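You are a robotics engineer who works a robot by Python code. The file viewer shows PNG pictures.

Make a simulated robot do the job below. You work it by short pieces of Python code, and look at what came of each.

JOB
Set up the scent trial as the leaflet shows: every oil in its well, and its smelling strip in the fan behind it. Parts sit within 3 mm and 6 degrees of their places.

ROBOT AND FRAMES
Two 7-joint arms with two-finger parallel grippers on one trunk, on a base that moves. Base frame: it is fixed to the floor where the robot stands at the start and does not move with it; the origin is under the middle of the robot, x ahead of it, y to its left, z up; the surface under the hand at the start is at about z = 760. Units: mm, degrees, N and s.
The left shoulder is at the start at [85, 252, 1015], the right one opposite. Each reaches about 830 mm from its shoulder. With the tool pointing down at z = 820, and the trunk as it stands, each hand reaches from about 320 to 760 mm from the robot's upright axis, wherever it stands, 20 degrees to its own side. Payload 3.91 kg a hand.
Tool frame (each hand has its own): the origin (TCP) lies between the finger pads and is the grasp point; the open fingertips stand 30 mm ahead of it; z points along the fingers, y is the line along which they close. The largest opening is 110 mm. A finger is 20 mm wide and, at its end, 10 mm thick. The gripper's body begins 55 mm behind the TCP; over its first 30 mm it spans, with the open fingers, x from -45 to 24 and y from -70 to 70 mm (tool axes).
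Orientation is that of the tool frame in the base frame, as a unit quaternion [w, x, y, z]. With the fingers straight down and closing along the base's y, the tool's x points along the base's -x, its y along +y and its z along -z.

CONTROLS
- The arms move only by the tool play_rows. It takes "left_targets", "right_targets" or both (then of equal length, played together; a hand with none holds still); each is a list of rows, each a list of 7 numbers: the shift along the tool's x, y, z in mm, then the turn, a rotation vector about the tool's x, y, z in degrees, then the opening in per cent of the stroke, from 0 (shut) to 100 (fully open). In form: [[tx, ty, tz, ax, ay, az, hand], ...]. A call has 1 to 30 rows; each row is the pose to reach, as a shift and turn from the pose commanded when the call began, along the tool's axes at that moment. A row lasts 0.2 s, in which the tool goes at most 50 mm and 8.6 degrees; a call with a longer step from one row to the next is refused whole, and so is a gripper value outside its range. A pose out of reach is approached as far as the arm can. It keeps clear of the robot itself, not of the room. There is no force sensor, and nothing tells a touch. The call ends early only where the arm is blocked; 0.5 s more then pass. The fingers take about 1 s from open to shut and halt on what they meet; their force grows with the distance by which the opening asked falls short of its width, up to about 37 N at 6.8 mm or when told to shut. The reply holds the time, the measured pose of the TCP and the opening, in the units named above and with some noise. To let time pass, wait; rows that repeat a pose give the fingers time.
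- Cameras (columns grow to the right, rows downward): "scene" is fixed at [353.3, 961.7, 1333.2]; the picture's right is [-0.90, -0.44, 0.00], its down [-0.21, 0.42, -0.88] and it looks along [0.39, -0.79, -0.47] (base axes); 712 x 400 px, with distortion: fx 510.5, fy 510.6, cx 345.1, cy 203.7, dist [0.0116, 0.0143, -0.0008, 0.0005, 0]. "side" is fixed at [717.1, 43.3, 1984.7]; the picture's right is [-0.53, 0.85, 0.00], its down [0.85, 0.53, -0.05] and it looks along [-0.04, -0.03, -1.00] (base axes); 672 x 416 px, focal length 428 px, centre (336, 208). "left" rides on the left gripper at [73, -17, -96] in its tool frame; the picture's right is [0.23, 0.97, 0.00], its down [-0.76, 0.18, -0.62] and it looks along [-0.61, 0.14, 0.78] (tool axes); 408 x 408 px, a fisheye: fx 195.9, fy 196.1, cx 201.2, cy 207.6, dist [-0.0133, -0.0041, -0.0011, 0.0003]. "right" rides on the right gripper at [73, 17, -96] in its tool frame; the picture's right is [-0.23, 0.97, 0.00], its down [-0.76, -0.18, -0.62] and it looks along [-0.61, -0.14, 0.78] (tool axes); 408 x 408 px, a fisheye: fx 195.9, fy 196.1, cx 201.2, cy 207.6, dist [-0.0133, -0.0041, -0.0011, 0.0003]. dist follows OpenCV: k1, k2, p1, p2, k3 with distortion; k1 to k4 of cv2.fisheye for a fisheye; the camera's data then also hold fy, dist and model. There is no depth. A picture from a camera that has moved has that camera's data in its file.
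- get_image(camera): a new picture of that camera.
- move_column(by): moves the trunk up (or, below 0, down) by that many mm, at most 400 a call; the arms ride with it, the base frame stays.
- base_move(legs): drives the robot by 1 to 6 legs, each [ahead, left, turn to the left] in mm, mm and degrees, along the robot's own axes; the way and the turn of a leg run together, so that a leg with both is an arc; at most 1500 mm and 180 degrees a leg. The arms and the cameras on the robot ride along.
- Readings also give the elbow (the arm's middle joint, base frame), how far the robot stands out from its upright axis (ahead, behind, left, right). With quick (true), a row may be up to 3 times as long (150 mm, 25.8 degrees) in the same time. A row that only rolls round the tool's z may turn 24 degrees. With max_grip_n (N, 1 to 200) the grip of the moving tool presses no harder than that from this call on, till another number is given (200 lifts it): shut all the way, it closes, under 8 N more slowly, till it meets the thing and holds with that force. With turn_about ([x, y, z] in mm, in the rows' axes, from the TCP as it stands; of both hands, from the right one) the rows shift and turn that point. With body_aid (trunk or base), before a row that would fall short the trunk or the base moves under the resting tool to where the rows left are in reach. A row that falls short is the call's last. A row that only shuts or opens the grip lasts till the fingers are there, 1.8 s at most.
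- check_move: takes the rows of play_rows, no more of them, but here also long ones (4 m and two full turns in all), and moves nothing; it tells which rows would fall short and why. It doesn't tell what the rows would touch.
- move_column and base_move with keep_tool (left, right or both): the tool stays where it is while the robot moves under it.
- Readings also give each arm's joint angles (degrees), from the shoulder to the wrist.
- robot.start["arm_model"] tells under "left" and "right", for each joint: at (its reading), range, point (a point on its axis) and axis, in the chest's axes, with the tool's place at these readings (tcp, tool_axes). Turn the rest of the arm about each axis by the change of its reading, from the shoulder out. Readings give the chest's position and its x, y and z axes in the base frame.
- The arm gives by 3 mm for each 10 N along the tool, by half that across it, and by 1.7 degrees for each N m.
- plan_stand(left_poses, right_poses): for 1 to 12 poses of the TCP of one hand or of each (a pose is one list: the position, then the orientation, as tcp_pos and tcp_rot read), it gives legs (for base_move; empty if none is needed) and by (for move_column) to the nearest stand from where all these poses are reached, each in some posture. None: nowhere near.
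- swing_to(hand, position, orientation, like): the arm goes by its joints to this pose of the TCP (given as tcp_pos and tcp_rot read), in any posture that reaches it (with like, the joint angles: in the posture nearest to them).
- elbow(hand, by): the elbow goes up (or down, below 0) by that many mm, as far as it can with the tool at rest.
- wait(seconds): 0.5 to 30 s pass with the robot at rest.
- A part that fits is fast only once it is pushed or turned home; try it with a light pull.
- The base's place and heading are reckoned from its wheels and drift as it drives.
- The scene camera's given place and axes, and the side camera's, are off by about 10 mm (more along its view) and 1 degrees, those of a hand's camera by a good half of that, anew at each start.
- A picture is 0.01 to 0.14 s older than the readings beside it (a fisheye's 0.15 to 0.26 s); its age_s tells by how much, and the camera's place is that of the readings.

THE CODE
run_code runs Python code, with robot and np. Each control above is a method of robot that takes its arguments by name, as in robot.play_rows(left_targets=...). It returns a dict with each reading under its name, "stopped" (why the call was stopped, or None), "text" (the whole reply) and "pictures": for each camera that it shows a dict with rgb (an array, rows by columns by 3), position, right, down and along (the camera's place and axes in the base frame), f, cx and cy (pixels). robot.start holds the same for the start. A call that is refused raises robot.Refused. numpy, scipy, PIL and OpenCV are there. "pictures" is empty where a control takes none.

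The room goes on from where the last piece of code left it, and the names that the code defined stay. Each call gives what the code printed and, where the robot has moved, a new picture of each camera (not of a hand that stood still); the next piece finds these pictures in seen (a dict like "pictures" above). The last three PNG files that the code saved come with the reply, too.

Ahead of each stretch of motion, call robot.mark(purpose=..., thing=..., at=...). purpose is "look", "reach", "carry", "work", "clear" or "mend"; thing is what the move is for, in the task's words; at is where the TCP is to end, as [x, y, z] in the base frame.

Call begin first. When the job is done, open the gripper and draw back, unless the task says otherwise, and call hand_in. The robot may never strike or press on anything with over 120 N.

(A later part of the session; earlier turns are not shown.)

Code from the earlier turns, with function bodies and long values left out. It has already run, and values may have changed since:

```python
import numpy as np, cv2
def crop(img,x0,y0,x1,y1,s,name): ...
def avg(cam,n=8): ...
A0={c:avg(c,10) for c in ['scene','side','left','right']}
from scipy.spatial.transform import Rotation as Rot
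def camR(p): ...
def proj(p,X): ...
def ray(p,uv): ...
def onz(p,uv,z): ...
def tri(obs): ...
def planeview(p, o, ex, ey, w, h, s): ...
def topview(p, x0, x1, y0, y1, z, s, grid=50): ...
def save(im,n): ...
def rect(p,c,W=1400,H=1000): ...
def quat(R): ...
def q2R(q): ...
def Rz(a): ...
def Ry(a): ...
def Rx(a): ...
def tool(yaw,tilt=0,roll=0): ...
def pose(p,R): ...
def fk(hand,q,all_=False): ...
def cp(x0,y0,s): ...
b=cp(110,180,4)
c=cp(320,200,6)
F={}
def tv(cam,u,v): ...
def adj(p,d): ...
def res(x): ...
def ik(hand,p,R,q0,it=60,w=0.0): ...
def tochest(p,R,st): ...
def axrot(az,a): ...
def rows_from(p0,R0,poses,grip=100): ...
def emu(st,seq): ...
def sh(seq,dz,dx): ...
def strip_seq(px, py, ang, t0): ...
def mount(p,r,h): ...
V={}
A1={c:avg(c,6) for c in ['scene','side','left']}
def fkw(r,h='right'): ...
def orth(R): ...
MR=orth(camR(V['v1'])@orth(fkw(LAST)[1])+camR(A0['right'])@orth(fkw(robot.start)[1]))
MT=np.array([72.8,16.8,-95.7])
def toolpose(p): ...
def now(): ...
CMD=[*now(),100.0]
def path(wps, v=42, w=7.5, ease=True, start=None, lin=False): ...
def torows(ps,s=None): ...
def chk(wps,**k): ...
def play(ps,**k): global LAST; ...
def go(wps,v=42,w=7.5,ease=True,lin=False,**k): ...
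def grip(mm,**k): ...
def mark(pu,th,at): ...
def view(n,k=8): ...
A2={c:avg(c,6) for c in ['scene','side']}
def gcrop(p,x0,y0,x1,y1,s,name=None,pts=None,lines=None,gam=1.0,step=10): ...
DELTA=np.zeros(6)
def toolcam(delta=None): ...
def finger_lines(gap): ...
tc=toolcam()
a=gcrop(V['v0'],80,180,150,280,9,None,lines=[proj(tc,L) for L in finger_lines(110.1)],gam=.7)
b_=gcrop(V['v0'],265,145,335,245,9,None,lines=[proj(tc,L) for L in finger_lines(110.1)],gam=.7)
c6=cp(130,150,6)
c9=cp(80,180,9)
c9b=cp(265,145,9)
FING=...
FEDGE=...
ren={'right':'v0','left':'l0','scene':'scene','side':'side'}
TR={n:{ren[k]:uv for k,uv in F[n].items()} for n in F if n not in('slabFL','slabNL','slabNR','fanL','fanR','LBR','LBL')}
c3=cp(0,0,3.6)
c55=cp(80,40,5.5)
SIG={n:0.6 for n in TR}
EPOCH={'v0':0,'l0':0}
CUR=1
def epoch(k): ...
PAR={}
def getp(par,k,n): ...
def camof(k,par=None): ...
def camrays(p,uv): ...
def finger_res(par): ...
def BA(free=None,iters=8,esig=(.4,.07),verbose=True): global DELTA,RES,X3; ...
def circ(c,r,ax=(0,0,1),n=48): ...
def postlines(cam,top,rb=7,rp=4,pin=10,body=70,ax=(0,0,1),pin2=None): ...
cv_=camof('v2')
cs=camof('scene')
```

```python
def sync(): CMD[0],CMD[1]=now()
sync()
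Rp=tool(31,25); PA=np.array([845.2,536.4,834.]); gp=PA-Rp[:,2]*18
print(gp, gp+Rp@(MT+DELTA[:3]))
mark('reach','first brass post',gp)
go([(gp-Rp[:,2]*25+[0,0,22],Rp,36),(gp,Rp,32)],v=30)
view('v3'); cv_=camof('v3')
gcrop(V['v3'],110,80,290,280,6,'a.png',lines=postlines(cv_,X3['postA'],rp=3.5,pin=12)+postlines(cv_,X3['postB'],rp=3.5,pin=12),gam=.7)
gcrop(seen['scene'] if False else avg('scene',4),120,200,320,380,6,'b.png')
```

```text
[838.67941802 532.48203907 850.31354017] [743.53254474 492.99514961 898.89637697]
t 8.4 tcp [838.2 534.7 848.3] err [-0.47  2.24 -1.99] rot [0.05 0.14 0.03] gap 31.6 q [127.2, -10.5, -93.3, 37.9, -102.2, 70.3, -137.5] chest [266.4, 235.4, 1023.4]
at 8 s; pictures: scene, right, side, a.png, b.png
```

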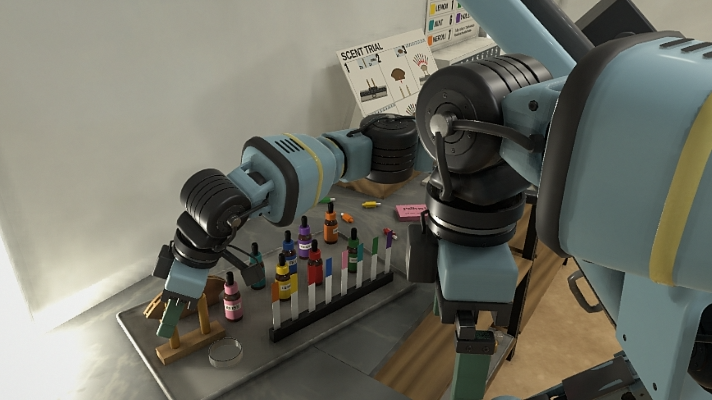

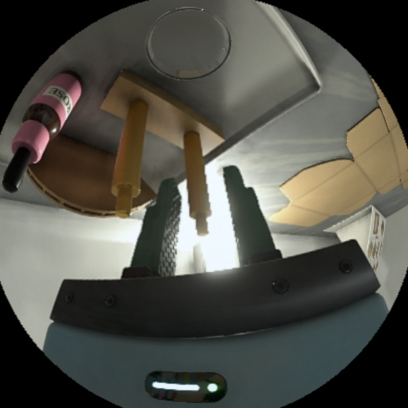

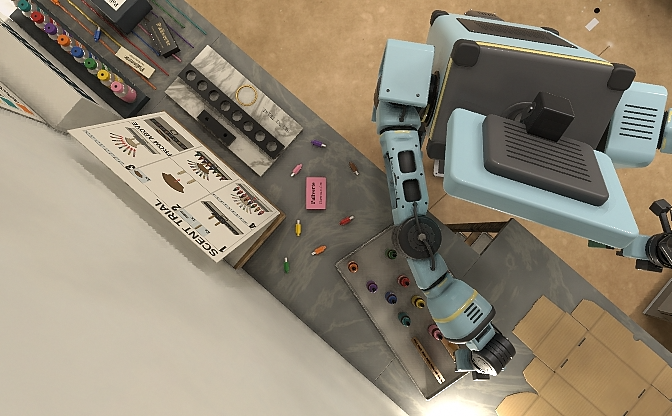

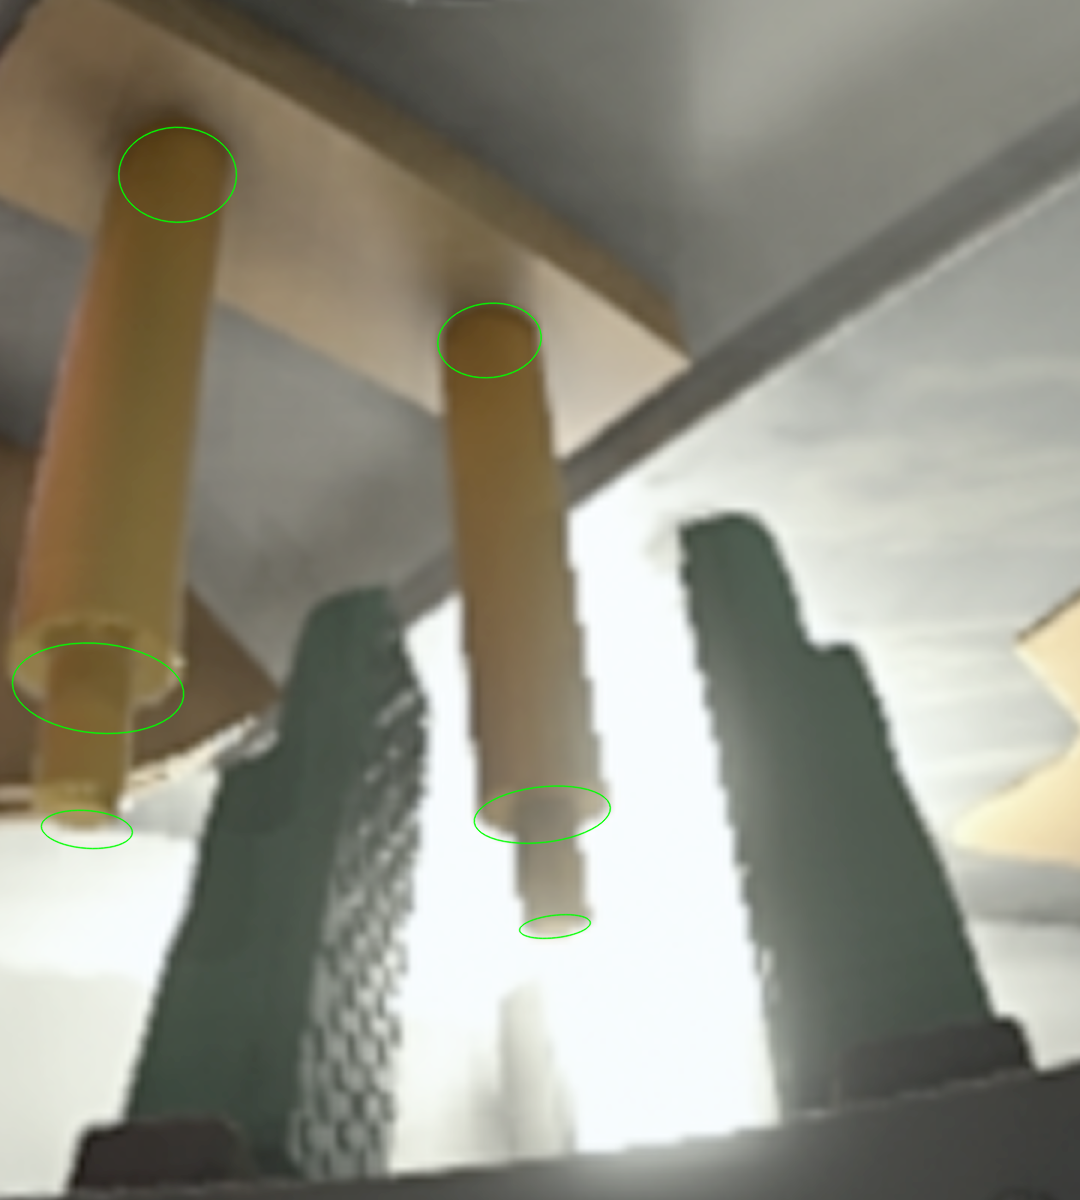

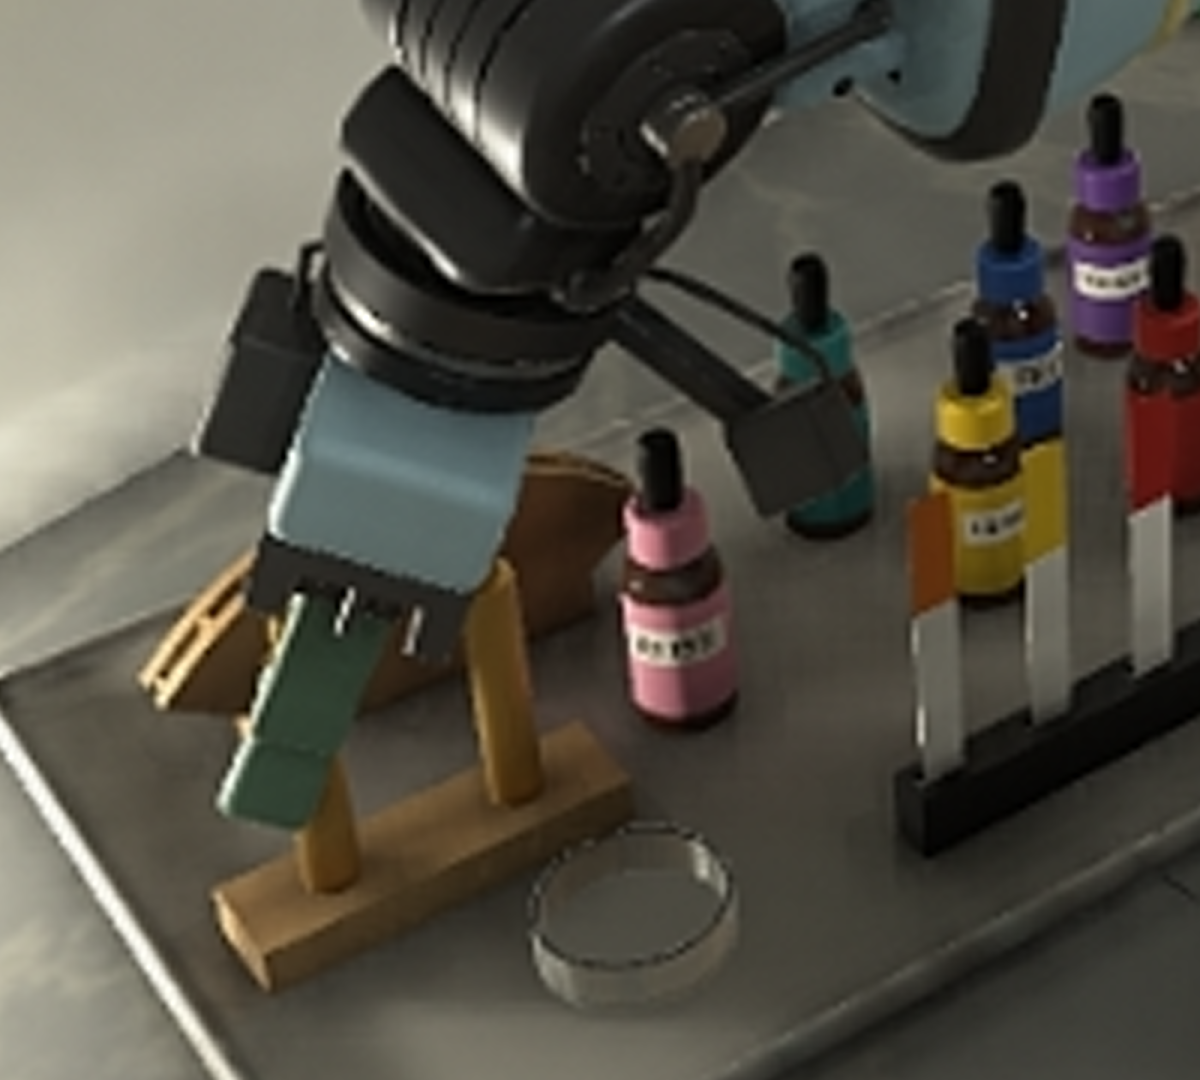

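```python
sync(); Rg=CMD[1].copy()
off=Rg.T@(PA-CMD[0]); print(off)
g2=CMD[0]+Rg[:,1]*off[1]
mark('reach','first brass post',g2)
play([(g2,Rg,24/1.1),(g2,Rg,0)])
view('v4'); cv_=camof('v4')
gcrop(V['v4'],110,80,290,280,6,'a.png',lines=postlines(cv_,X3['postA'],rp=3.5,pin=12),gam=.7)
```

```text
[-0.18300962 -2.19357875 15.87376158]
t 9.1 tcp [839.6 532.7 848.8] err [ 0.21 -0.1   0.43] rot [ 0.12 -0.08  0.06] gap 13.3 q [127.3, -9.8, -93.4, 39.0, -102.3, 70.3, -137.1] chest [266.3, 235.4, 1023.4]
at 9 s; pictures: scene, right, side, a.png
```

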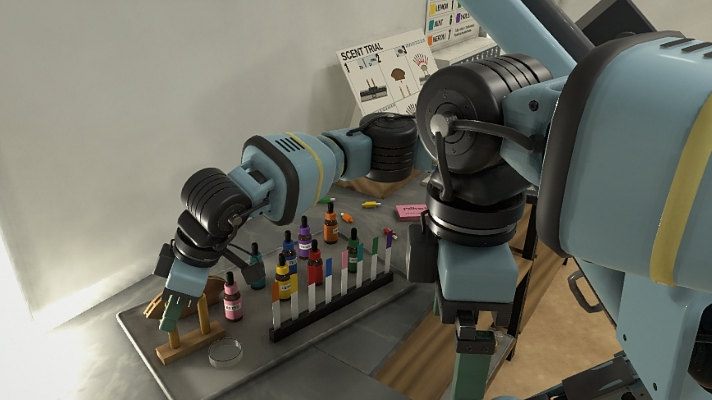

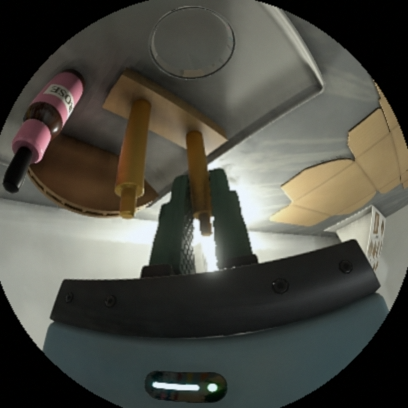

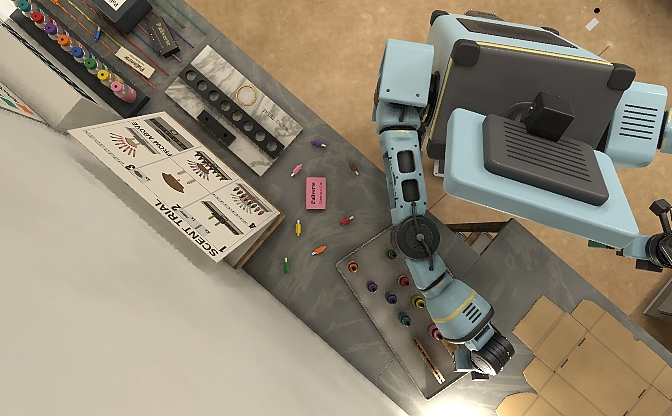

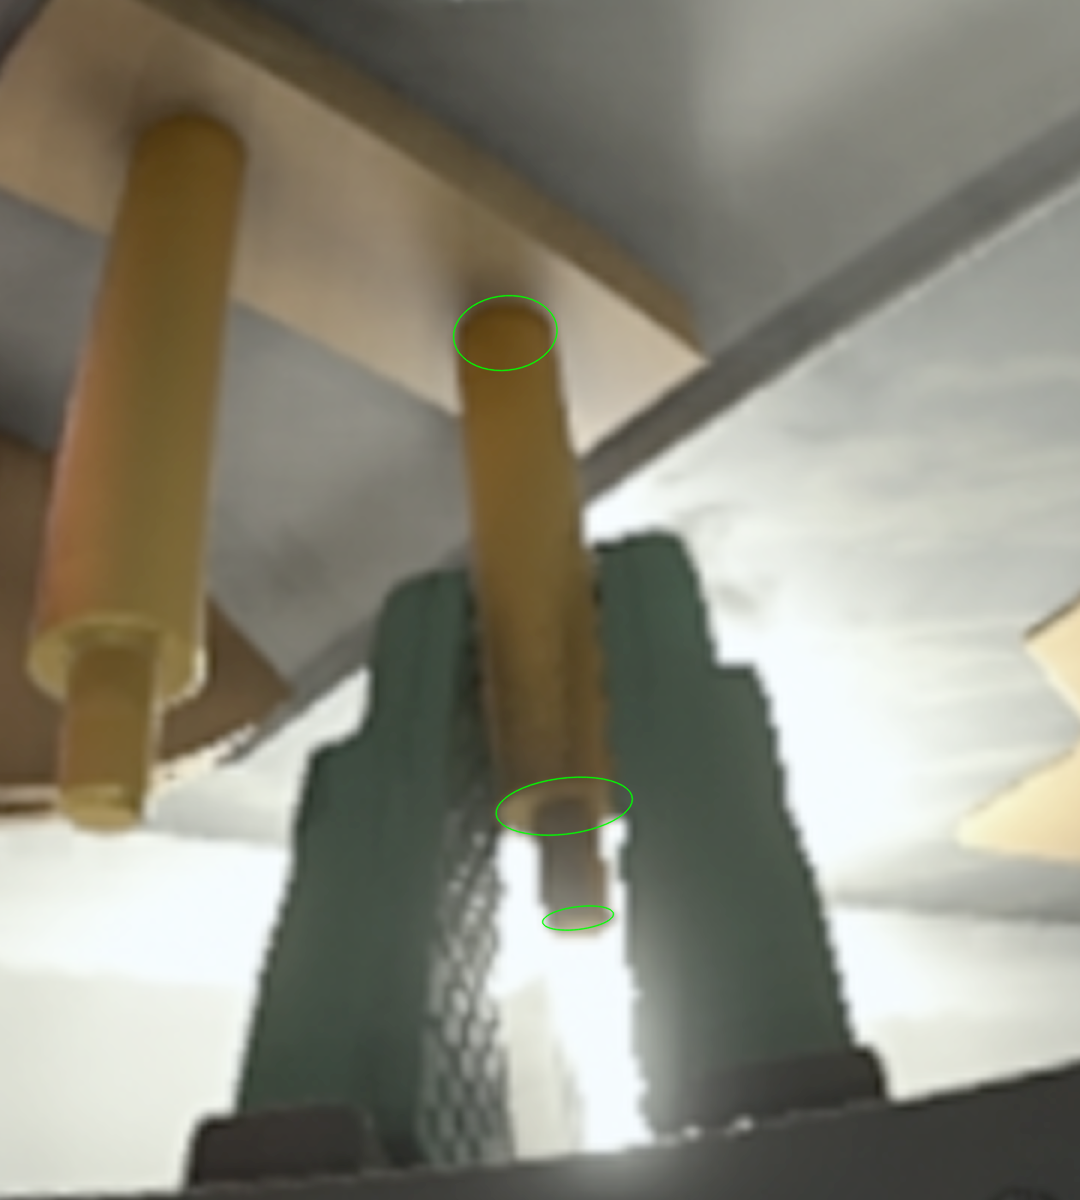

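```python
pg,Rg=toolpose(V['v4']); 
IH={'top':Rg.T@(X3['postA']-pg),'ax':Rg.T@np.array([0,0,1.])}; print(IH)
p=CMD[0].copy(); stop=np.array([640,-320,935.])
mark('carry','first brass post',[644,-426,856])
w=[(p+[0,0,22],CMD[1]),(p+[-12,-15,105],CMD[1]),([810,300,975],tool(20,25)),([750,0,965],tool(-5,25)),([680,-200,950],tool(-25,25)),(stop,tool(-35,25))]
print(chk(w))
a=path(w[:1],v=12,ease=False); b_=path(w[1:],start=list(a[-1]),v=46)
if 'every' in chk(w)[1]: play(a+b_)
view('v5')
gcrop(V['v5'],0,0,408,300,3.4,'a.png')
```

```text
{'top': array([-11.02506948,   0.05325084,  -7.71076404]), 'ax': array([-0.4232244 ,  0.00315765, -0.90601939])}
(25, 'every row is in reach')
t 14.3 tcp [ 644.  -318.9  931.5] err [ 4.04  1.13 -3.49] rot [ 0.09 -0.06  0.26] gap 13.2 q [137.8, 131.3, -76.9, 123.6, -103.1, 96.4, -135.5] chest [265.4, 235.5, 1026.3]
at 14 s; pictures: scene, right, side, a.png
```

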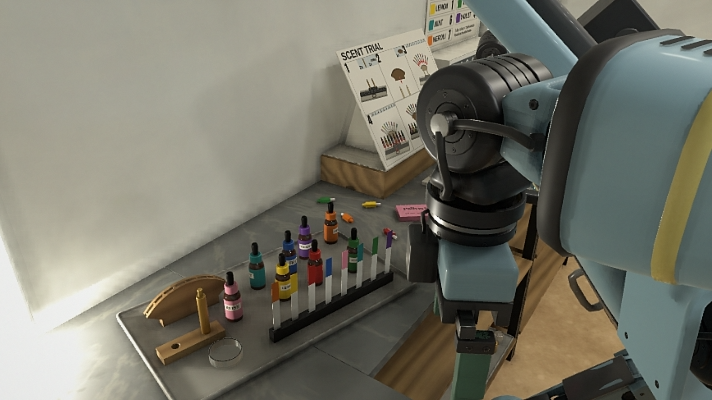

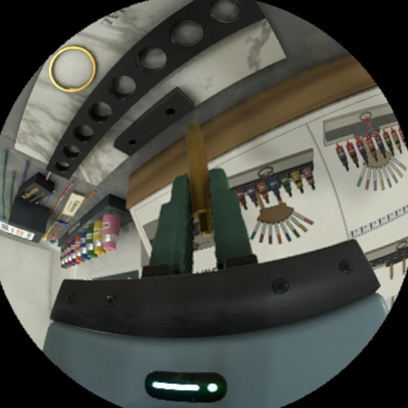

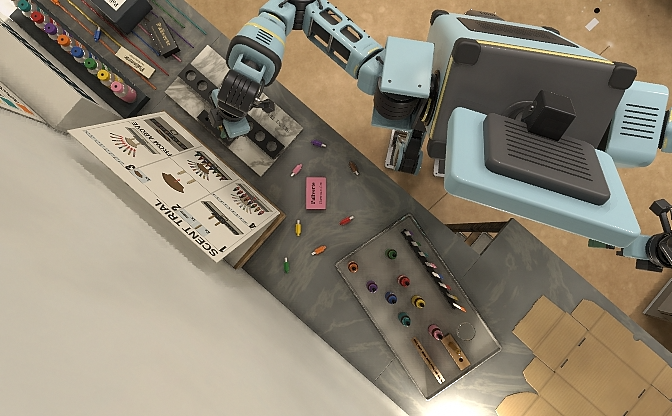

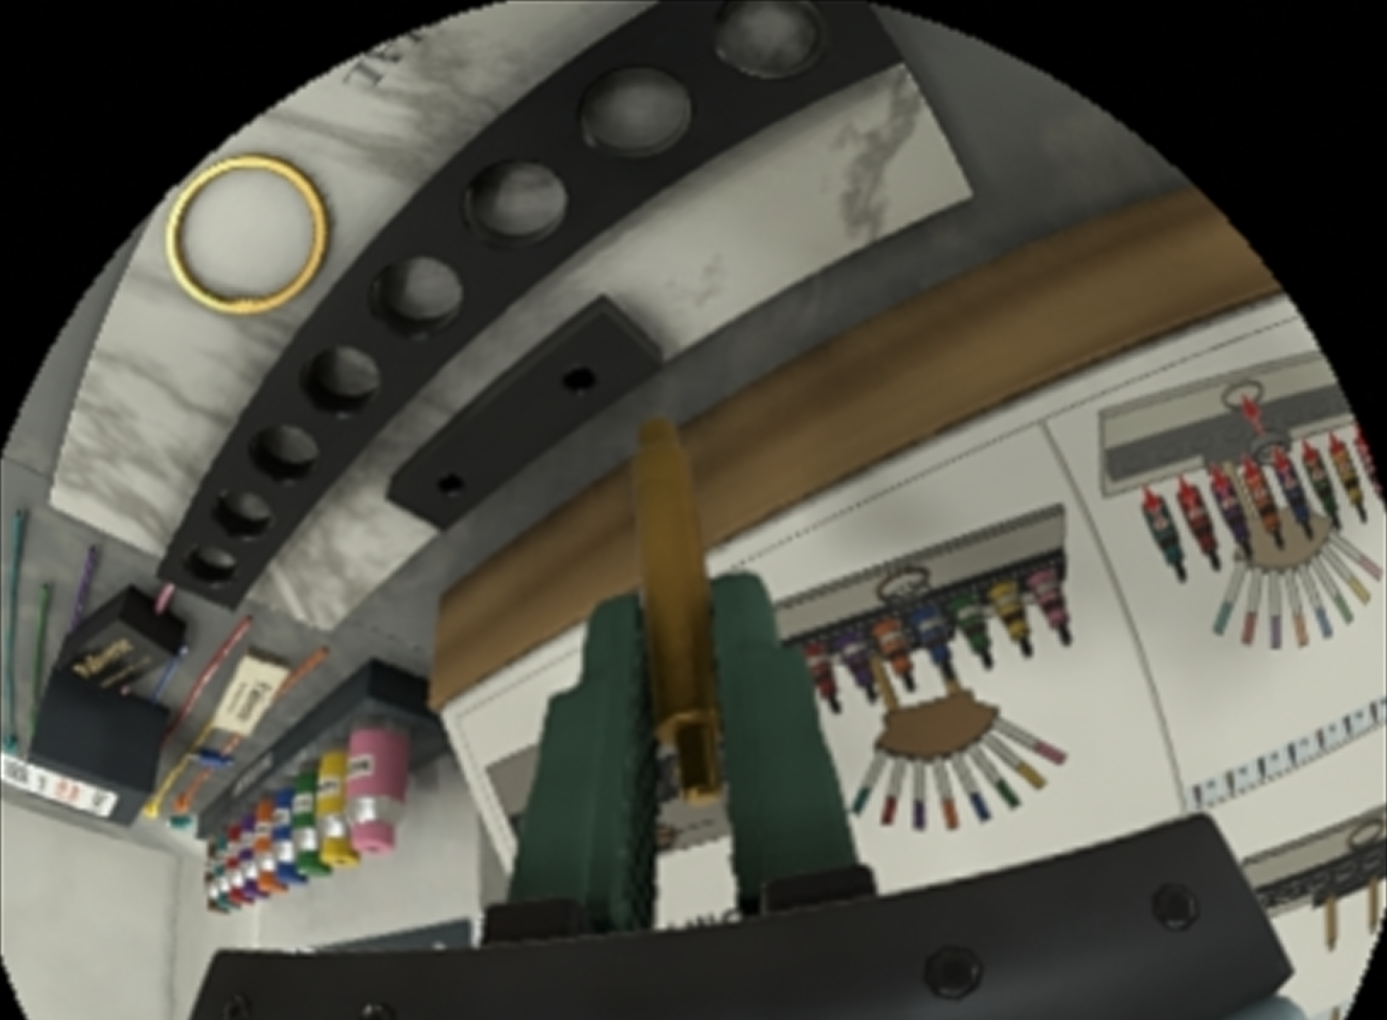

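```python
cv_=camof('v5'); tc=toolcam()
LT={k:X3['L'+k] for k in ['TL','TR']}; print(LT)
ex=LT['TR']-LT['TL']; ex[2]=0; ex/=np.linalg.norm(ex); nx=np.cross(ex,[0,0,1]); ey=np.array([0,0,-np.cos(np.radians(30))])+nx*np.sin(np.radians(30)); print(ex,ey)
save(planeview(cv_,LT['TL']+ey*130,ex,ey,330,180,4.4),'a.png')
gcrop(V['v5'],105,75,225,170,10,'b.png',gam=.55,lines=postlines(tc,IH['top'],rp=3.5,pin=12,ax=IH['ax'],pin2=12))
gcrop(V['v5'],170,110,230,245,9,'c.png',gam=.6,lines=postlines(tc,IH['top'],rp=3.5,pin=12,ax=IH['ax'],pin2=12))
```

```text
{'TL': array([ 905.92305544, -122.26867079, 1096.43852768]), 'TR': array([ 837.3665834 , -540.27143923, 1093.37930548])}
[-0.16184728 -0.98681582  0.        ] [-0.49340791  0.08092364 -0.8660254 ]
at 14 s; pictures: a.png, b.png, c.png
```

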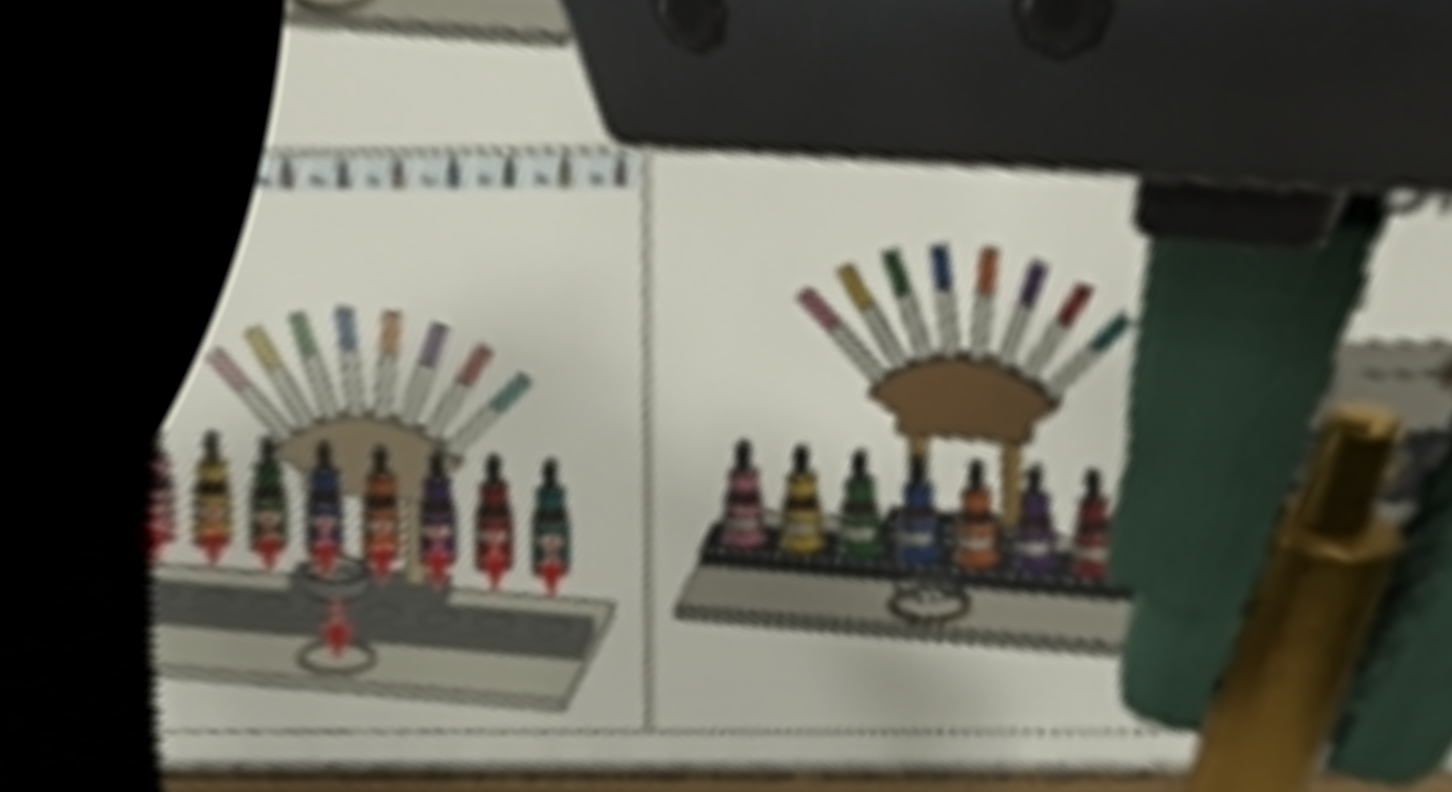

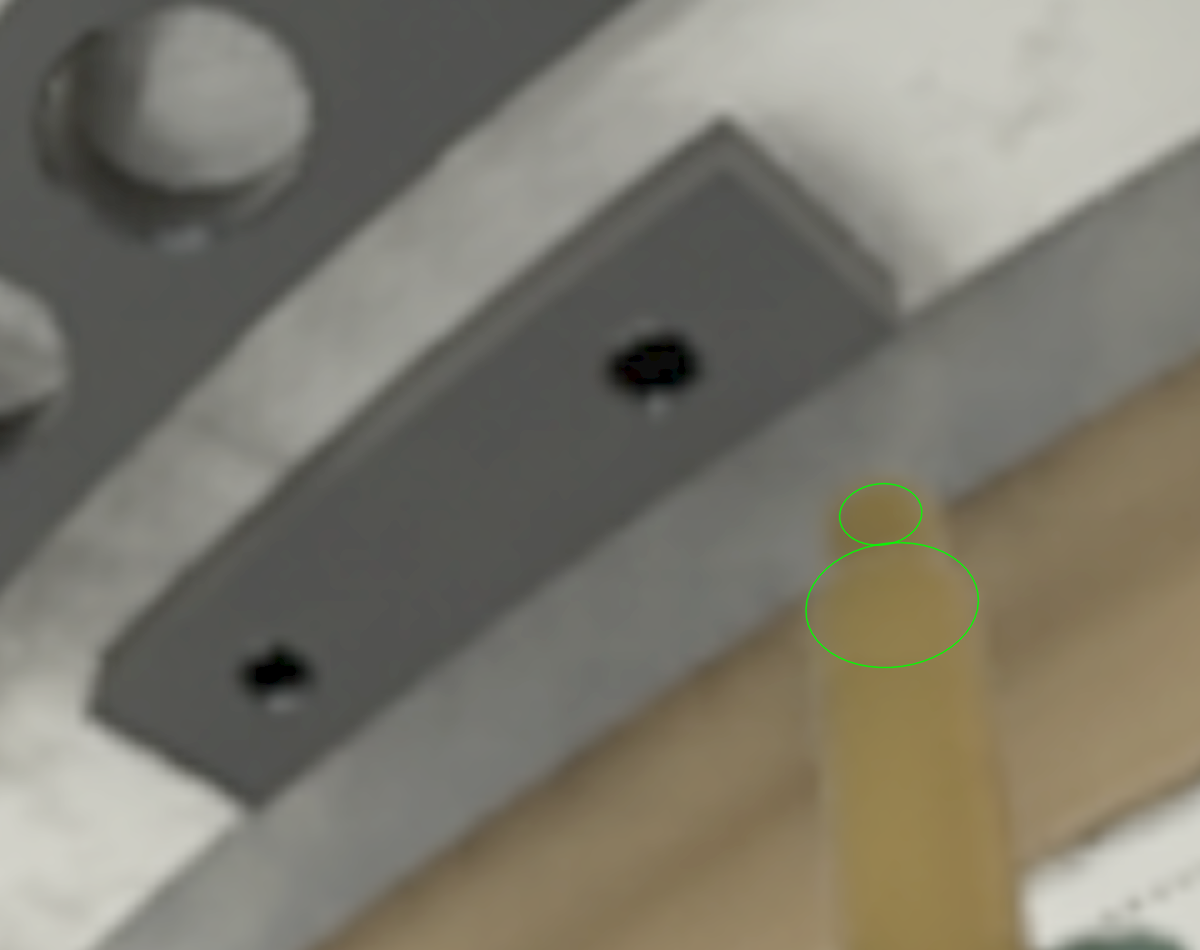

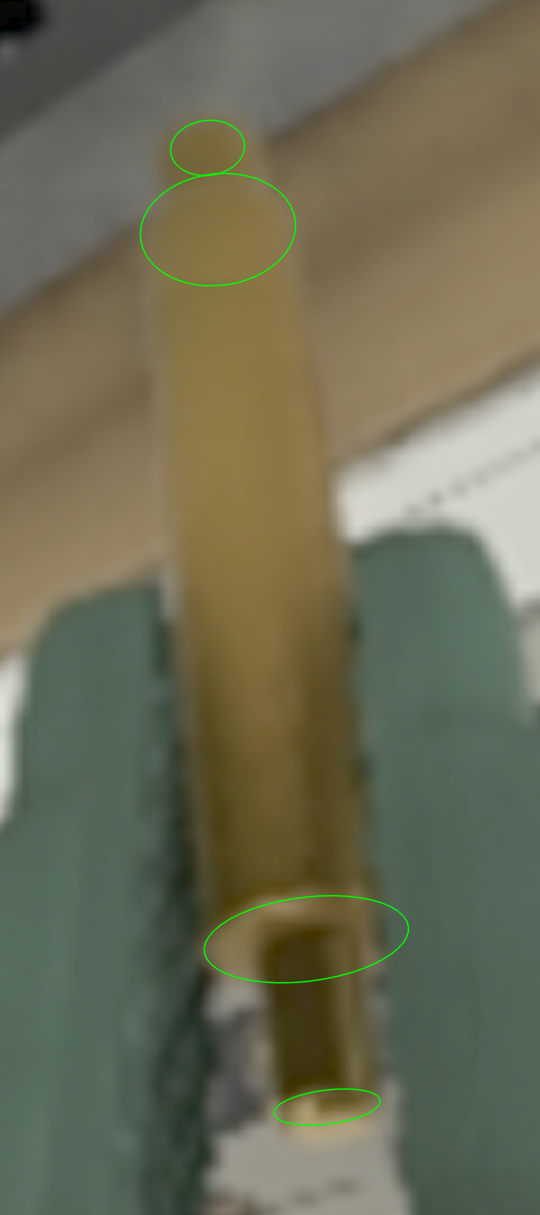

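```python
def blob(p,uv,r=6,dark=True,ch=None):
    f=p['f32'].mean(2) if ch is None else ch; u,v=np.round(uv).astype(int); s=f[v-r:v+r+1,u-r:u+r+1]
    bg=np.median(np.r_[s[0],s[-1],s[:,0],s[:,-1]]); w=(bg-s) if dark else (s-bg); w=np.clip(w-.2*w.max(),0,None)
    yy,xx=np.mgrid[-r:r+1,-r:r+1]; return (u+(w*xx).sum()/w.sum(),v+(w*yy).sum()/w.sum())
c10=cp(105,75,10); c34=cp(0,0,3.4)
TR['holeR']['v5']=blob(V['v5'],c10(277,672)); TR['holeL']={'v5':blob(V['v5'],c10(655,365),7),'side':blob(V['side'],cp(60,30,5)(826,525),2),'scene':cp(400,0,6)(331,958)}
TR['ring']['v5']=c34(247,235); SIG['holeL']=.6
TR['sFL']={'v5':c34(972,196),'side':cp(60,30,5)(1004,735),'v0':cp(0,120,5)(812,421)}; SIG['sFL']=.6
TR['sNR']={'v5':c34(50,499),'side':cp(60,30,5)(738,73),'v0':cp(0,120,5)(169,208),'scene':cp(400,0,6)(828,921)}; SIG['sNR']=.6
TR['sFR']={'v5':c34(325,631),'side':cp(60,30,5)(522,311),'v0':cp(0,120,5)(281,458)}; SIG['sFR']=.6
BA()
for n in ['holeR','holeL','ring','sFL','sNR','sFR','postA']: print(n,X3[n].round(1),{k:round(float(RES[n,k]),1) for k in TR[n]})
cv_=camof('v5'); print(onz(cv_,np.array(TR['holeR']['v5']),786),onz(cv_,np.array(TR['holeL']['v5']),786))
```

```text
dr [-1.06 -1.55  8.57 -0.43 -0.85 -0.19] sd [0.47 0.32 1.15 0.12 0.17 0.1 ]
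dl [-2.15 -0.53  2.49 -0.07  0.22  0.13] sd [2.72 2.95 3.09 0.37 0.34 0.31]
scene [ 7.71 -3.82 -4.23 -0.72 -0.18 -0.68] sd [3.48 2.72 3.77 0.15 0.27 0.12]
side [-6.02 10.98  5.92 -0.02 -0.4  -0.66] sd [6.25 5.98 2.19 0.27 0.31 0.1 ]
fing [ 0.89 -0.78 -0.82] sd [0.25 0.9  0.15]
ep0 [ 2.29  1.41 -0.02 -0.46] sd [1.34 1.39 0.48 0.18]
e_v5 [ 0.08  0.04 -0.02  0.   -0.01  0.03] 6 med px 0.25
finger res [-0.7 -0.4  0.8  1.7 -0.8 -0.6  0.7  0.7  1.5  0.3 -0.6  0.3 -0.6 -0.9
  1.   0.4 -0.2 -0.  -0.4 -1. ]
holeR [ 640.  -428.4  783.4] {'scene': 0.4, 'side': 0.4, 'v0': 0.5, 'v5': 0.2}
holeL [ 652.4 -357.8  783.7] {'v5': 0.1, 'side': 0.2, 'scene': 0.1}
ring [ 522.6 -370.3  771.2] {'scene': 0.5, 'side': 0.5, 'v0': 0.0, 'v5': 0.1}
sFL [ 702.7 -212.9  765.2] {'v5': 0.3, 'side': 0.5, 'v0': 0.2}
sNR [ 453.2 -545.8  768.5] {'v5': 0.3, 'side': 0.5, 'v0': 0.3, 'scene': 0.5}
sFR [ 634.3 -580.   771.1] {'v5': 0.6, 'side': 1.0, 'v0': 0.2}
postA [846.2 536.6 859.3] {'scene': 0.1, 'side': 0.3, 'v1': 0.4, 'v2': 0.2}
[ 639.18581044 -425.66706958  786.        ] [ 651.33822315 -356.59173358  786.        ]
at 14 s; pictures: none, as the robot has not moved
```

```python
def align(R,ax_t,ax_w):
    a=R@ax_t; a/=np.linalg.norm(a); ax_w=np.array(ax_w,float)/np.linalg.norm(ax_w); cr=np.cross(a,ax_w); s=np.linalg.norm(cr)
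    return Rot.from_rotvec(cr/(s+1e-12)*np.arctan2(s,a@ax_w)).as_matrix()@R
Rq=align(tool(-42,25),IH['ax'],[0,0,1])
def postpose(hole,h,Rq): return np.array(hole)+[0,0,82+h]-Rq@IH['top']   # h: shoulder above the block
sync()
t=postpose(X3['holeR'],25,Rq); print(t)
mark('carry','first brass post',t)
go([(t+[0,12,18],Rq),(t,Rq)],v=25)
view('v6'); cv_=camof('v6'); tc=toolcam()
gcrop(V['v6'],160,85,240,165,12,'a.png',gam=.55,lines=postlines(tc,IH['top'],rp=4.7,pin=12,ax=IH['ax'],pin2=12)+[(proj(cv_,circ(X3['holeR'],5)),(255,0,0))])
gcrop(V['v6'],0,0,408,300,3.4,'b.png')
```

```text
[ 634.96840489 -423.90016631  878.7465582 ]
t 15.9 tcp [ 634.6 -425.1  878.5] err [-0.34 -1.22 -0.2 ] rot [0.28 0.17 0.  ] gap 13.2 q [138.4, 134.3, -85.2, 106.8, -109.0, 85.8, -145.9] chest [265.1, 235.2, 1024.7]
at 16 s; pictures: scene, right, side, a.png, b.png
```

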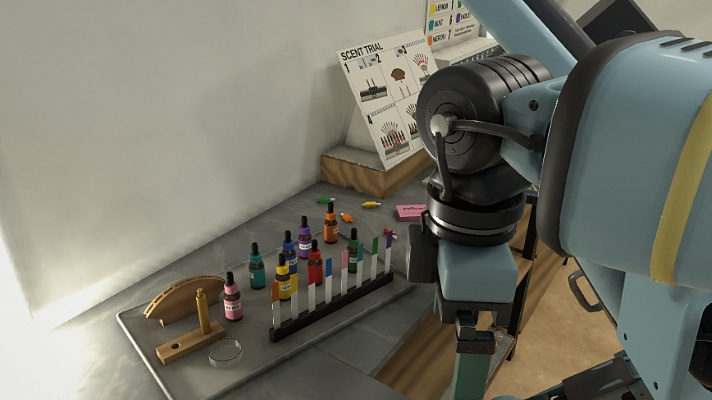

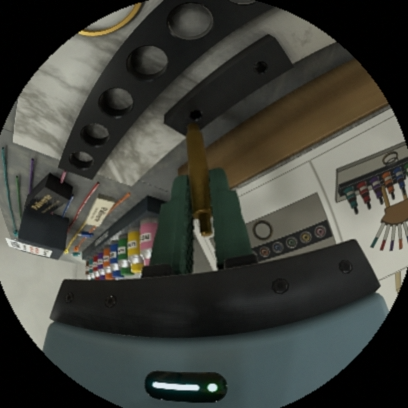

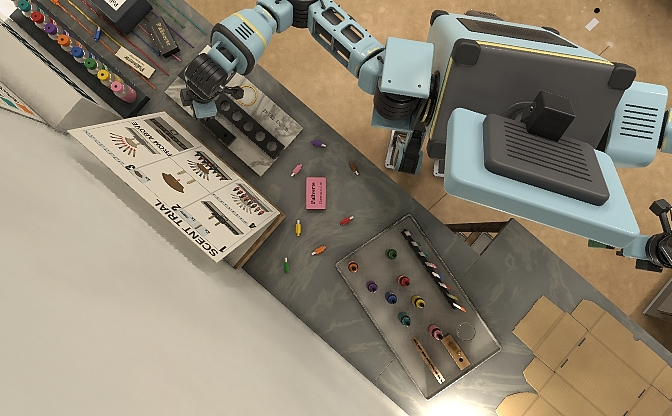

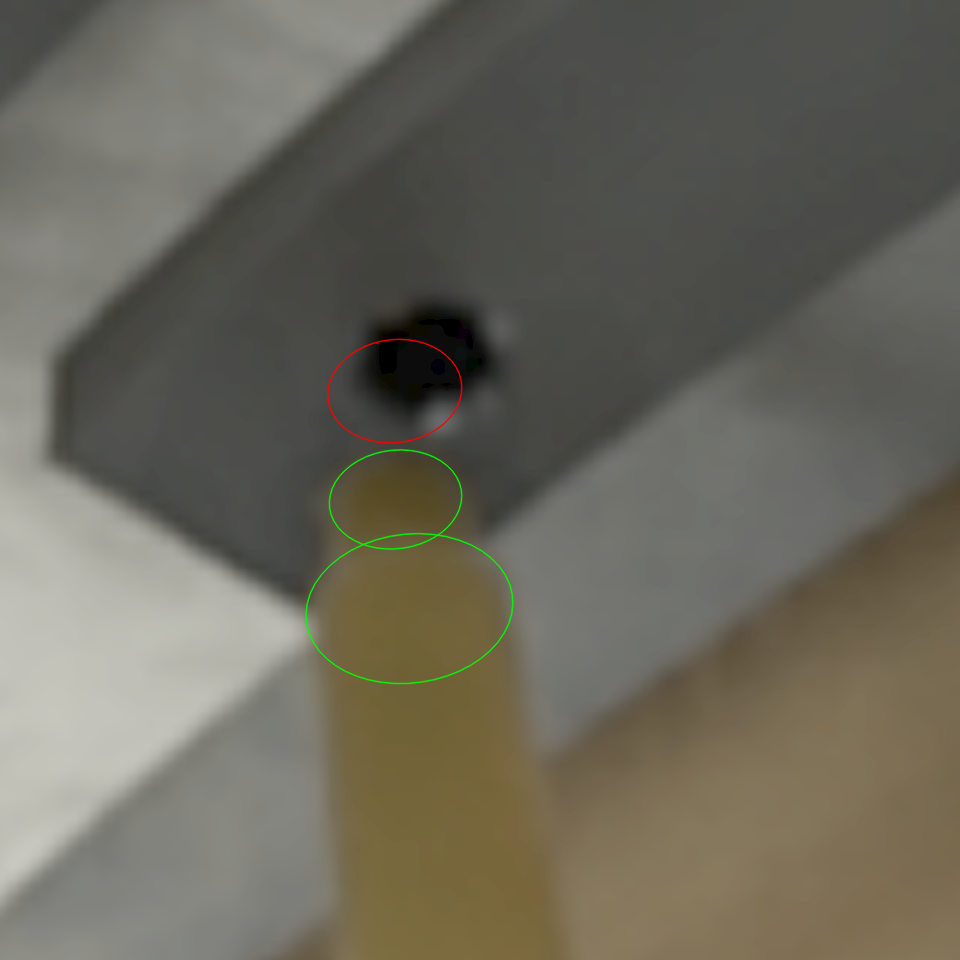

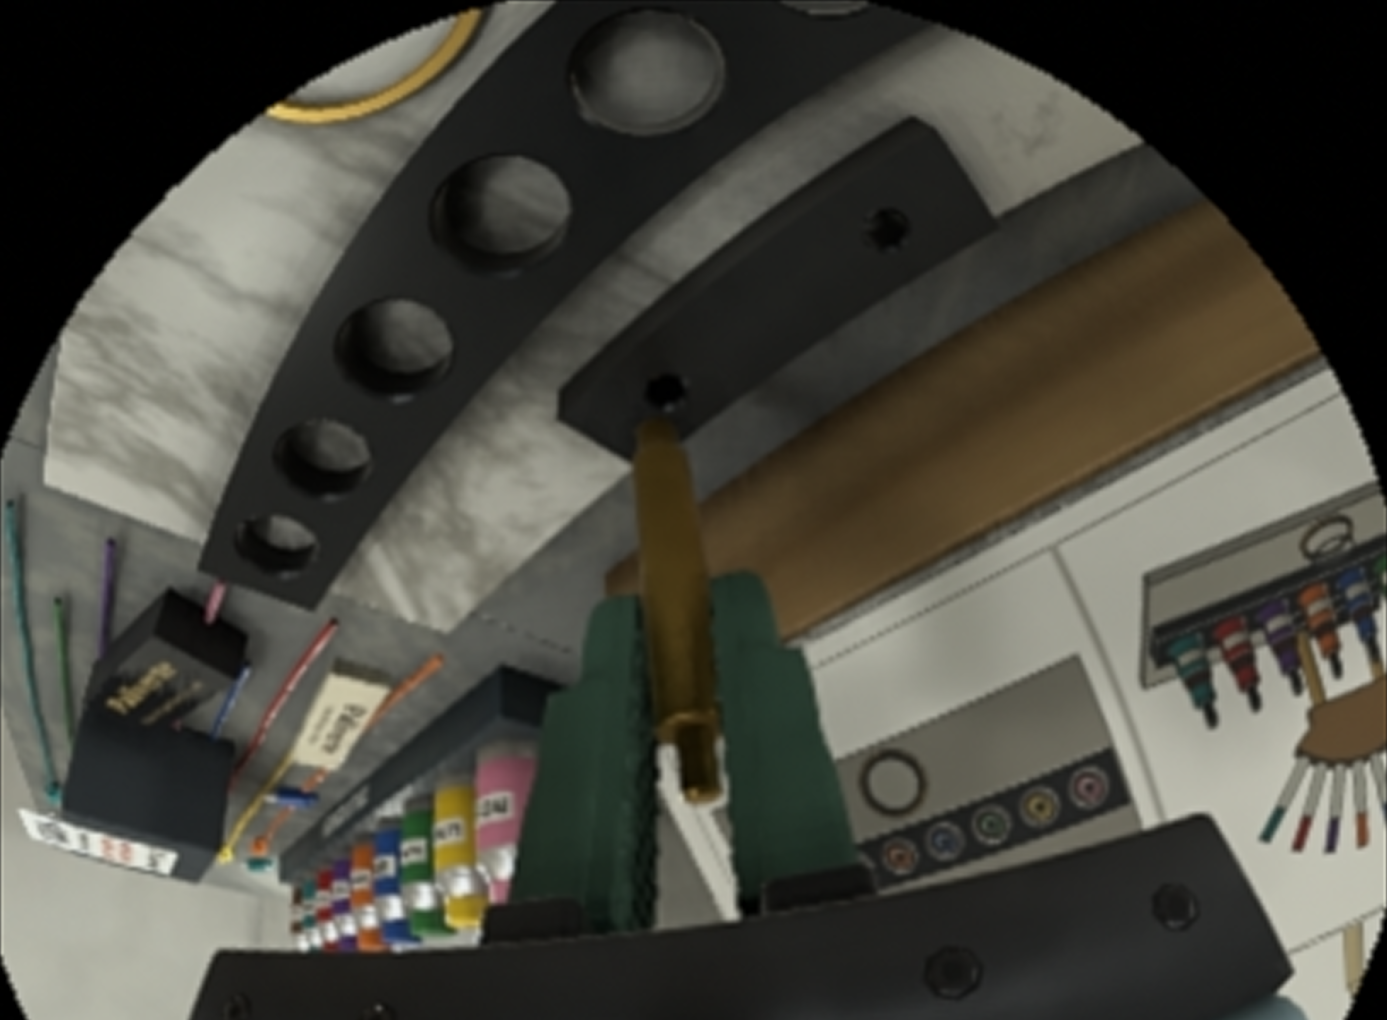

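```python
from matplotlib.path import Path as MPath
```

```text
Traceback (most recent call last):
  File "code25", line 2, in <module>
    from matplotlib.path import Path as MPath
ModuleNotFoundError: No module named 'matplotlib'
at 16 s; pictures: none, as the robot has not moved
```

```python
def handmask(p):
    if 'mask' in p: return p['mask']
    H,W=p['rgb'].shape[:2]; m=np.ones((H,W),np.uint8)
    if p.get('model')=='fisheye':
        yy,xx=np.mgrid[:H,:W]; m[np.hypot(xx-201.2,yy-207.6)>208]=0
        m[cv2.erode((p['f32'].max(2)>6).astype(np.uint8),np.ones((1,1)))==0]&=1
        cv2.fillPoly(m,[np.array([[45,322],[60,274],[200,268],[300,250],[358,234],[384,285],[408,300],[408,408],[0,408],[0,322]])],0)
        tc=toolcam(); g=p.get('gap',110)
        for s in(-1,1):
            P=np.array([[x,s*(g/2+y),z] for x in(-12,12) for y,z in[(-1,32),(12,32),(19,10),(19,-55),(-1,-55)]]); cv2.fillConvexPoly(m,cv2.convexHull(proj(tc,P).astype(np.int32)),0)
        if g<34: cv2.fillPoly(m,[np.array([[180,105],[212,105],[225,270],[185,270]])],0)
    p['mask']=m; return m
def pview(k,pl,s):
    cam=camof(k); o,ex,ey,w,h=pl
    u,v=np.meshgrid((np.arange(int(w*s))+.5)/s,(np.arange(int(h*s))+.5)/s)
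    X=np.asarray(o,float)+u[...,None]*np.asarray(ex,float)+v[...,None]*np.asarray(ey,float)
    uv=proj(cam,X).astype(np.float32)
    g=cv2.remap(np.log(V[k]['f32'].mean(2)+12).astype(np.float32),uv[...,0],uv[...,1],cv2.INTER_CUBIC)
    m=cv2.remap(handmask(V[k]),uv[...,0],uv[...,1],cv2.INTER_NEAREST)
    d=X-cam['position']; dist=np.linalg.norm(d,axis=2); n=np.cross(ex,ey); cs=np.abs(d@n)/dist
    m=m*(d@cam['along']>0)*(cs>.3); gsd=dist/cam['f']/np.sqrt(np.maximum(cs,.05))
    return g,m.astype(np.uint8),gsd
def match(pn,pl,ref,others,s=1.0,hw=13,sr=6,nmax=60,thr=.82,maxg=4.2):
    o,ex,ey,w,h=pl; ex=np.array(ex,float); ey=np.array(ey,float)
    W=lambda q:np.asarray(o,float)+(q[0]+.5)/s*ex+(q[1]+.5)/s*ey
    g0,m0,gs0=pview(ref,pl,s); hw=int(hw*s); sr=int(sr*s)
    bp=lambda g,a:cv2.GaussianBlur(g,(0,0),a*s)-cv2.GaussianBlur(g,(0,0),6*s)
    m0=cv2.erode(m0,np.ones((2*hw+3,2*hw+3),np.uint8),borderValue=0)*(gs0<maxg)
    pts=cv2.goodFeaturesToTrack(bp(g0,1.2),nmax,.004,hw*1.1,mask=m0.astype(np.uint8),blockSize=hw)
    if pts is None: return 0
    for n in [n for n in TR if n.startswith('%s_%s_'%(pn,ref))]: del TR[n]
    pts=pts[:,0].astype(int); cnt={}; T={i:{} for i in range(len(pts))}; cr=camof(ref)
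    for k in others:
        if k==ref: continue
        g1,m1,gs1=pview(k,pl,s); m1=cv2.erode(m1,np.ones((2*hw+5,2*hw+5),np.uint8),borderValue=0); ck=camof(k); cache={}
        for i,(u,v) in enumerate(pts):
            if not m1[v,u] or gs1[v,u]>maxg or min(u,v)<hw+sr or u+hw+sr>=g1.shape[1] or v+hw+sr>=g1.shape[0]: continue
            gg=max(gs0[v,u],gs1[v,u]); key=tuple(round(np.sqrt(max(gg**2-x**2,0)*.7+.6)*2)/2 for x in(gs0[v,u],gs1[v,u]))
            if key not in cache: cache[key]=(bp(g0,key[0]),bp(g1,key[1]))
            a,b_=cache[key]
            R=cv2.matchTemplate(b_[v-hw-sr:v+hw+sr+1,u-hw-sr:u+hw+sr+1],a[v-hw:v+hw+1,u-hw:u+hw+1],cv2.TM_CCOEFF_NORMED)
            j,i2=np.unravel_index(R.argmax(),R.shape)
            if R.max()<thr or min(j,i2)==0 or max(j,i2)==2*sr: continue
            gr=np.array([R[j,i2+1]-R[j,i2-1],R[j+1,i2]-R[j-1,i2]])/2; hxy=(R[j+1,i2+1]+R[j-1,i2-1]-R[j+1,i2-1]-R[j-1,i2+1])/4
            Hs=np.array([[R[j,i2+1]+R[j,i2-1]-2*R[j,i2],hxy],[hxy,R[j+1,i2]+R[j-1,i2]-2*R[j,i2]]]); ev=np.linalg.eigvalsh(-Hs)
            if ev[0]<.15*ev[1]: continue
            d=-np.linalg.solve(Hs,gr)
            if np.abs(d).max()>1: continue
            T[i][k]=tuple(proj(ck,W((u+i2-sr+d[0],v+j-sr+d[1])))); cnt[k]=cnt.get(k,0)+1
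    for i,t in T.items():
        if t: t[ref]=tuple(proj(cr,W(pts[i]))); TR['%s_%s_%d'%(pn,ref,i)]=t; SIG['%s_%s_%d'%(pn,ref,i)]=.25
    return cnt
ea=np.array([np.cos(np.radians(-9.6)),np.sin(np.radians(-9.6)),0]); eb=np.cross([0,0,1],ea)   # ea: to the back, eb: to the left
SC=np.array([578.,-380,770])
PL={'slab':(SC+ea*110+eb*205,-eb,-ea,410,220),
    'leaf':(X3['LTL']+nx*0,ex,ey,430,300),
    'tabR':(SC+ea*130-eb*190-[0,0,5],-eb,-ea,330,290),
    'card':(np.array([1000,1200,763.]),[0,-1,0],[-1,0,0],620,520),
    'tabM':(np.array([950,150,764.]),[0,-1,0],[-1,0,0],370,470)}
V['v2']['gap']=40; 
c12=cp(160,85,12)
TR['holeR']['v6']=c12(424,361); TR['holeL']['v6']=blob(V['v6'],c34(886,228),9); TR['sNR']['v6']=c34(44,481); TR['sFR']['v6']=c34(450,633)
SIG['holeR']=SIG['holeL']=.5
for it in range(2):
    print(match('slab',PL['slab'],'v5',['v6','v0','side']),match('leaf',PL['leaf'],'v5',['v6','v0','side','scene'],sr=8),match('tabR',PL['tabR'],'v6',['v5','v0','side'],hw=16),
      match('card',PL['card'],'v2',['v1','v3','v4','side','l1'],hw=22),match('tabM',PL['tabM'],'v0',['v1','side'],hw=16))
    BA(esig=(1,.12),verbose=2*it)
for n in ['holeR','holeL','ring','sFL','sNR','sFR','postA']: print(n,X3[n].round(1),{k:round(float(RES[n,k]),1) for k in TR[n]})
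print('slab z',np.round([X3[n][2] for n in X3 if n.startswith('slab_')],1))
```

```text
{'v6': 7, 'v0': 15, 'side': 6} {'v6': 1, 'v0': 7, 'side': 10, 'scene': 20} {'v5': 13} {'v1': 2, 'v3': 3, 'v4': 3, 'l1': 1} {'v1': 2, 'side': 8}
{'v6': 18, 'v0': 17, 'side': 6} {'v6': 1, 'v0': 8, 'side': 9, 'scene': 19} {'v5': 17} {'v1': 2, 'v3': 3, 'v4': 3, 'l1': 2} {'v1': 2, 'side': 8}
dr [-1.43 -1.65  8.66 -0.48 -0.71 -0.18] sd [0.47 0.28 1.15 0.11 0.15 0.09]
dl [-2.28 -0.4   1.94 -0.3   0.17  0.28] sd [2.75 3.   2.98 0.33 0.33 0.3 ]
scene [ 3.08 -2.66 -3.59 -0.75 -0.22 -0.5 ] sd [3.05 2.41 3.38 0.12 0.22 0.11]
side [-1.73  3.06  3.92  0.35 -0.16 -0.59] sd [4.97 4.04 1.78 0.19 0.24 0.08]
fing [ 0.82 -0.64 -0.83] sd [0.26 0.93 0.15]
e_l0 [-0.17 -0.06 -0.42  0.02  0.04  0.  ] 4 med px 0.37
ep0 [ 1.45  1.36 -0.14 -0.17] sd [1.54 1.34 0.47 0.17]
e_l1 [ 0.27  0.04  0.31  0.02 -0.05 -0.01] 2 med px 0.04
e_v0 [ 0.19  0.08 -0.14 -0.05 -0.02 -0.02] 49 med px 0.18
e_v1 [-0.32 -0.44  0.69  0.02  0.04 -0.08] 32 med px 0.36
e_v2 [-0.48  0.28 -1.11  0.04  0.03 -0.02] 18 med px 0.09
e_v3 [ 0.02  0.16  0.27  0.02 -0.01 -0.  ] 3 med px 0.04
e_v4 [-0.03 -0.13 -0.26 -0.02  0.01  0.  ] 3 med px 0.03
e_v5 [0.39 0.79 0.47 0.15 0.   0.1 ] 73 med px 0.1
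e_v6 [ 0.13 -0.72  0.2  -0.08 -0.04 -0.07] 40 med px 0.1
finger res [-0.6 -0.4  0.9  1.8 -1.  -0.6  0.7  0.7  1.5  0.5 -0.7  0.2 -0.7 -0.9
  0.9  0.4 -0.   0.  -0.7 -1.1]
holeR [ 639.7 -425.1  785.1] {'scene': 0.5, 'side': 0.7, 'v0': 0.8, 'v5': 0.3, 'v6': 0.1}
holeL [ 652.2 -355.3  785.5] {'v5': 0.2, 'side': 0.2, 'scene': 0.0, 'v6': 0.1}
ring [ 523.1 -368.5  772.4] {'scene': 0.3, 'side': 0.5, 'v0': 0.3, 'v5': 0.2}
sFL [ 702.  -211.5  766.8] {'v5': 0.3, 'side': 0.4, 'v0': 0.6}
sNR [ 454.2 -543.   770.4] {'v5': 0.7, 'side': 0.4, 'v0': 0.1, 'scene': 0.3, 'v6': 0.3}
sFR [ 636.  -576.5  771.1] {'v5': 1.3, 'side': 0.6, 'v0': 0.6, 'v6': 0.4}
postA [845.7 536.9 858.2] {'scene': 0.2, 'side': 0.3, 'v1': 0.4, 'v2': 0.3}
slab z [782.5 768.8 781.1 783.4 782.2 774.8 780.5 780.4 776.2 783.6 779.8 779.7
 784.9 782.9 781.4 778.7 764.4 783.8 771.3 776.9 779.5 773.6 767.3 770.7
 776.5 772.1 770.6 780.7 769.2 780.2]
at 16 s; pictures: none, as the robot has not moved
```

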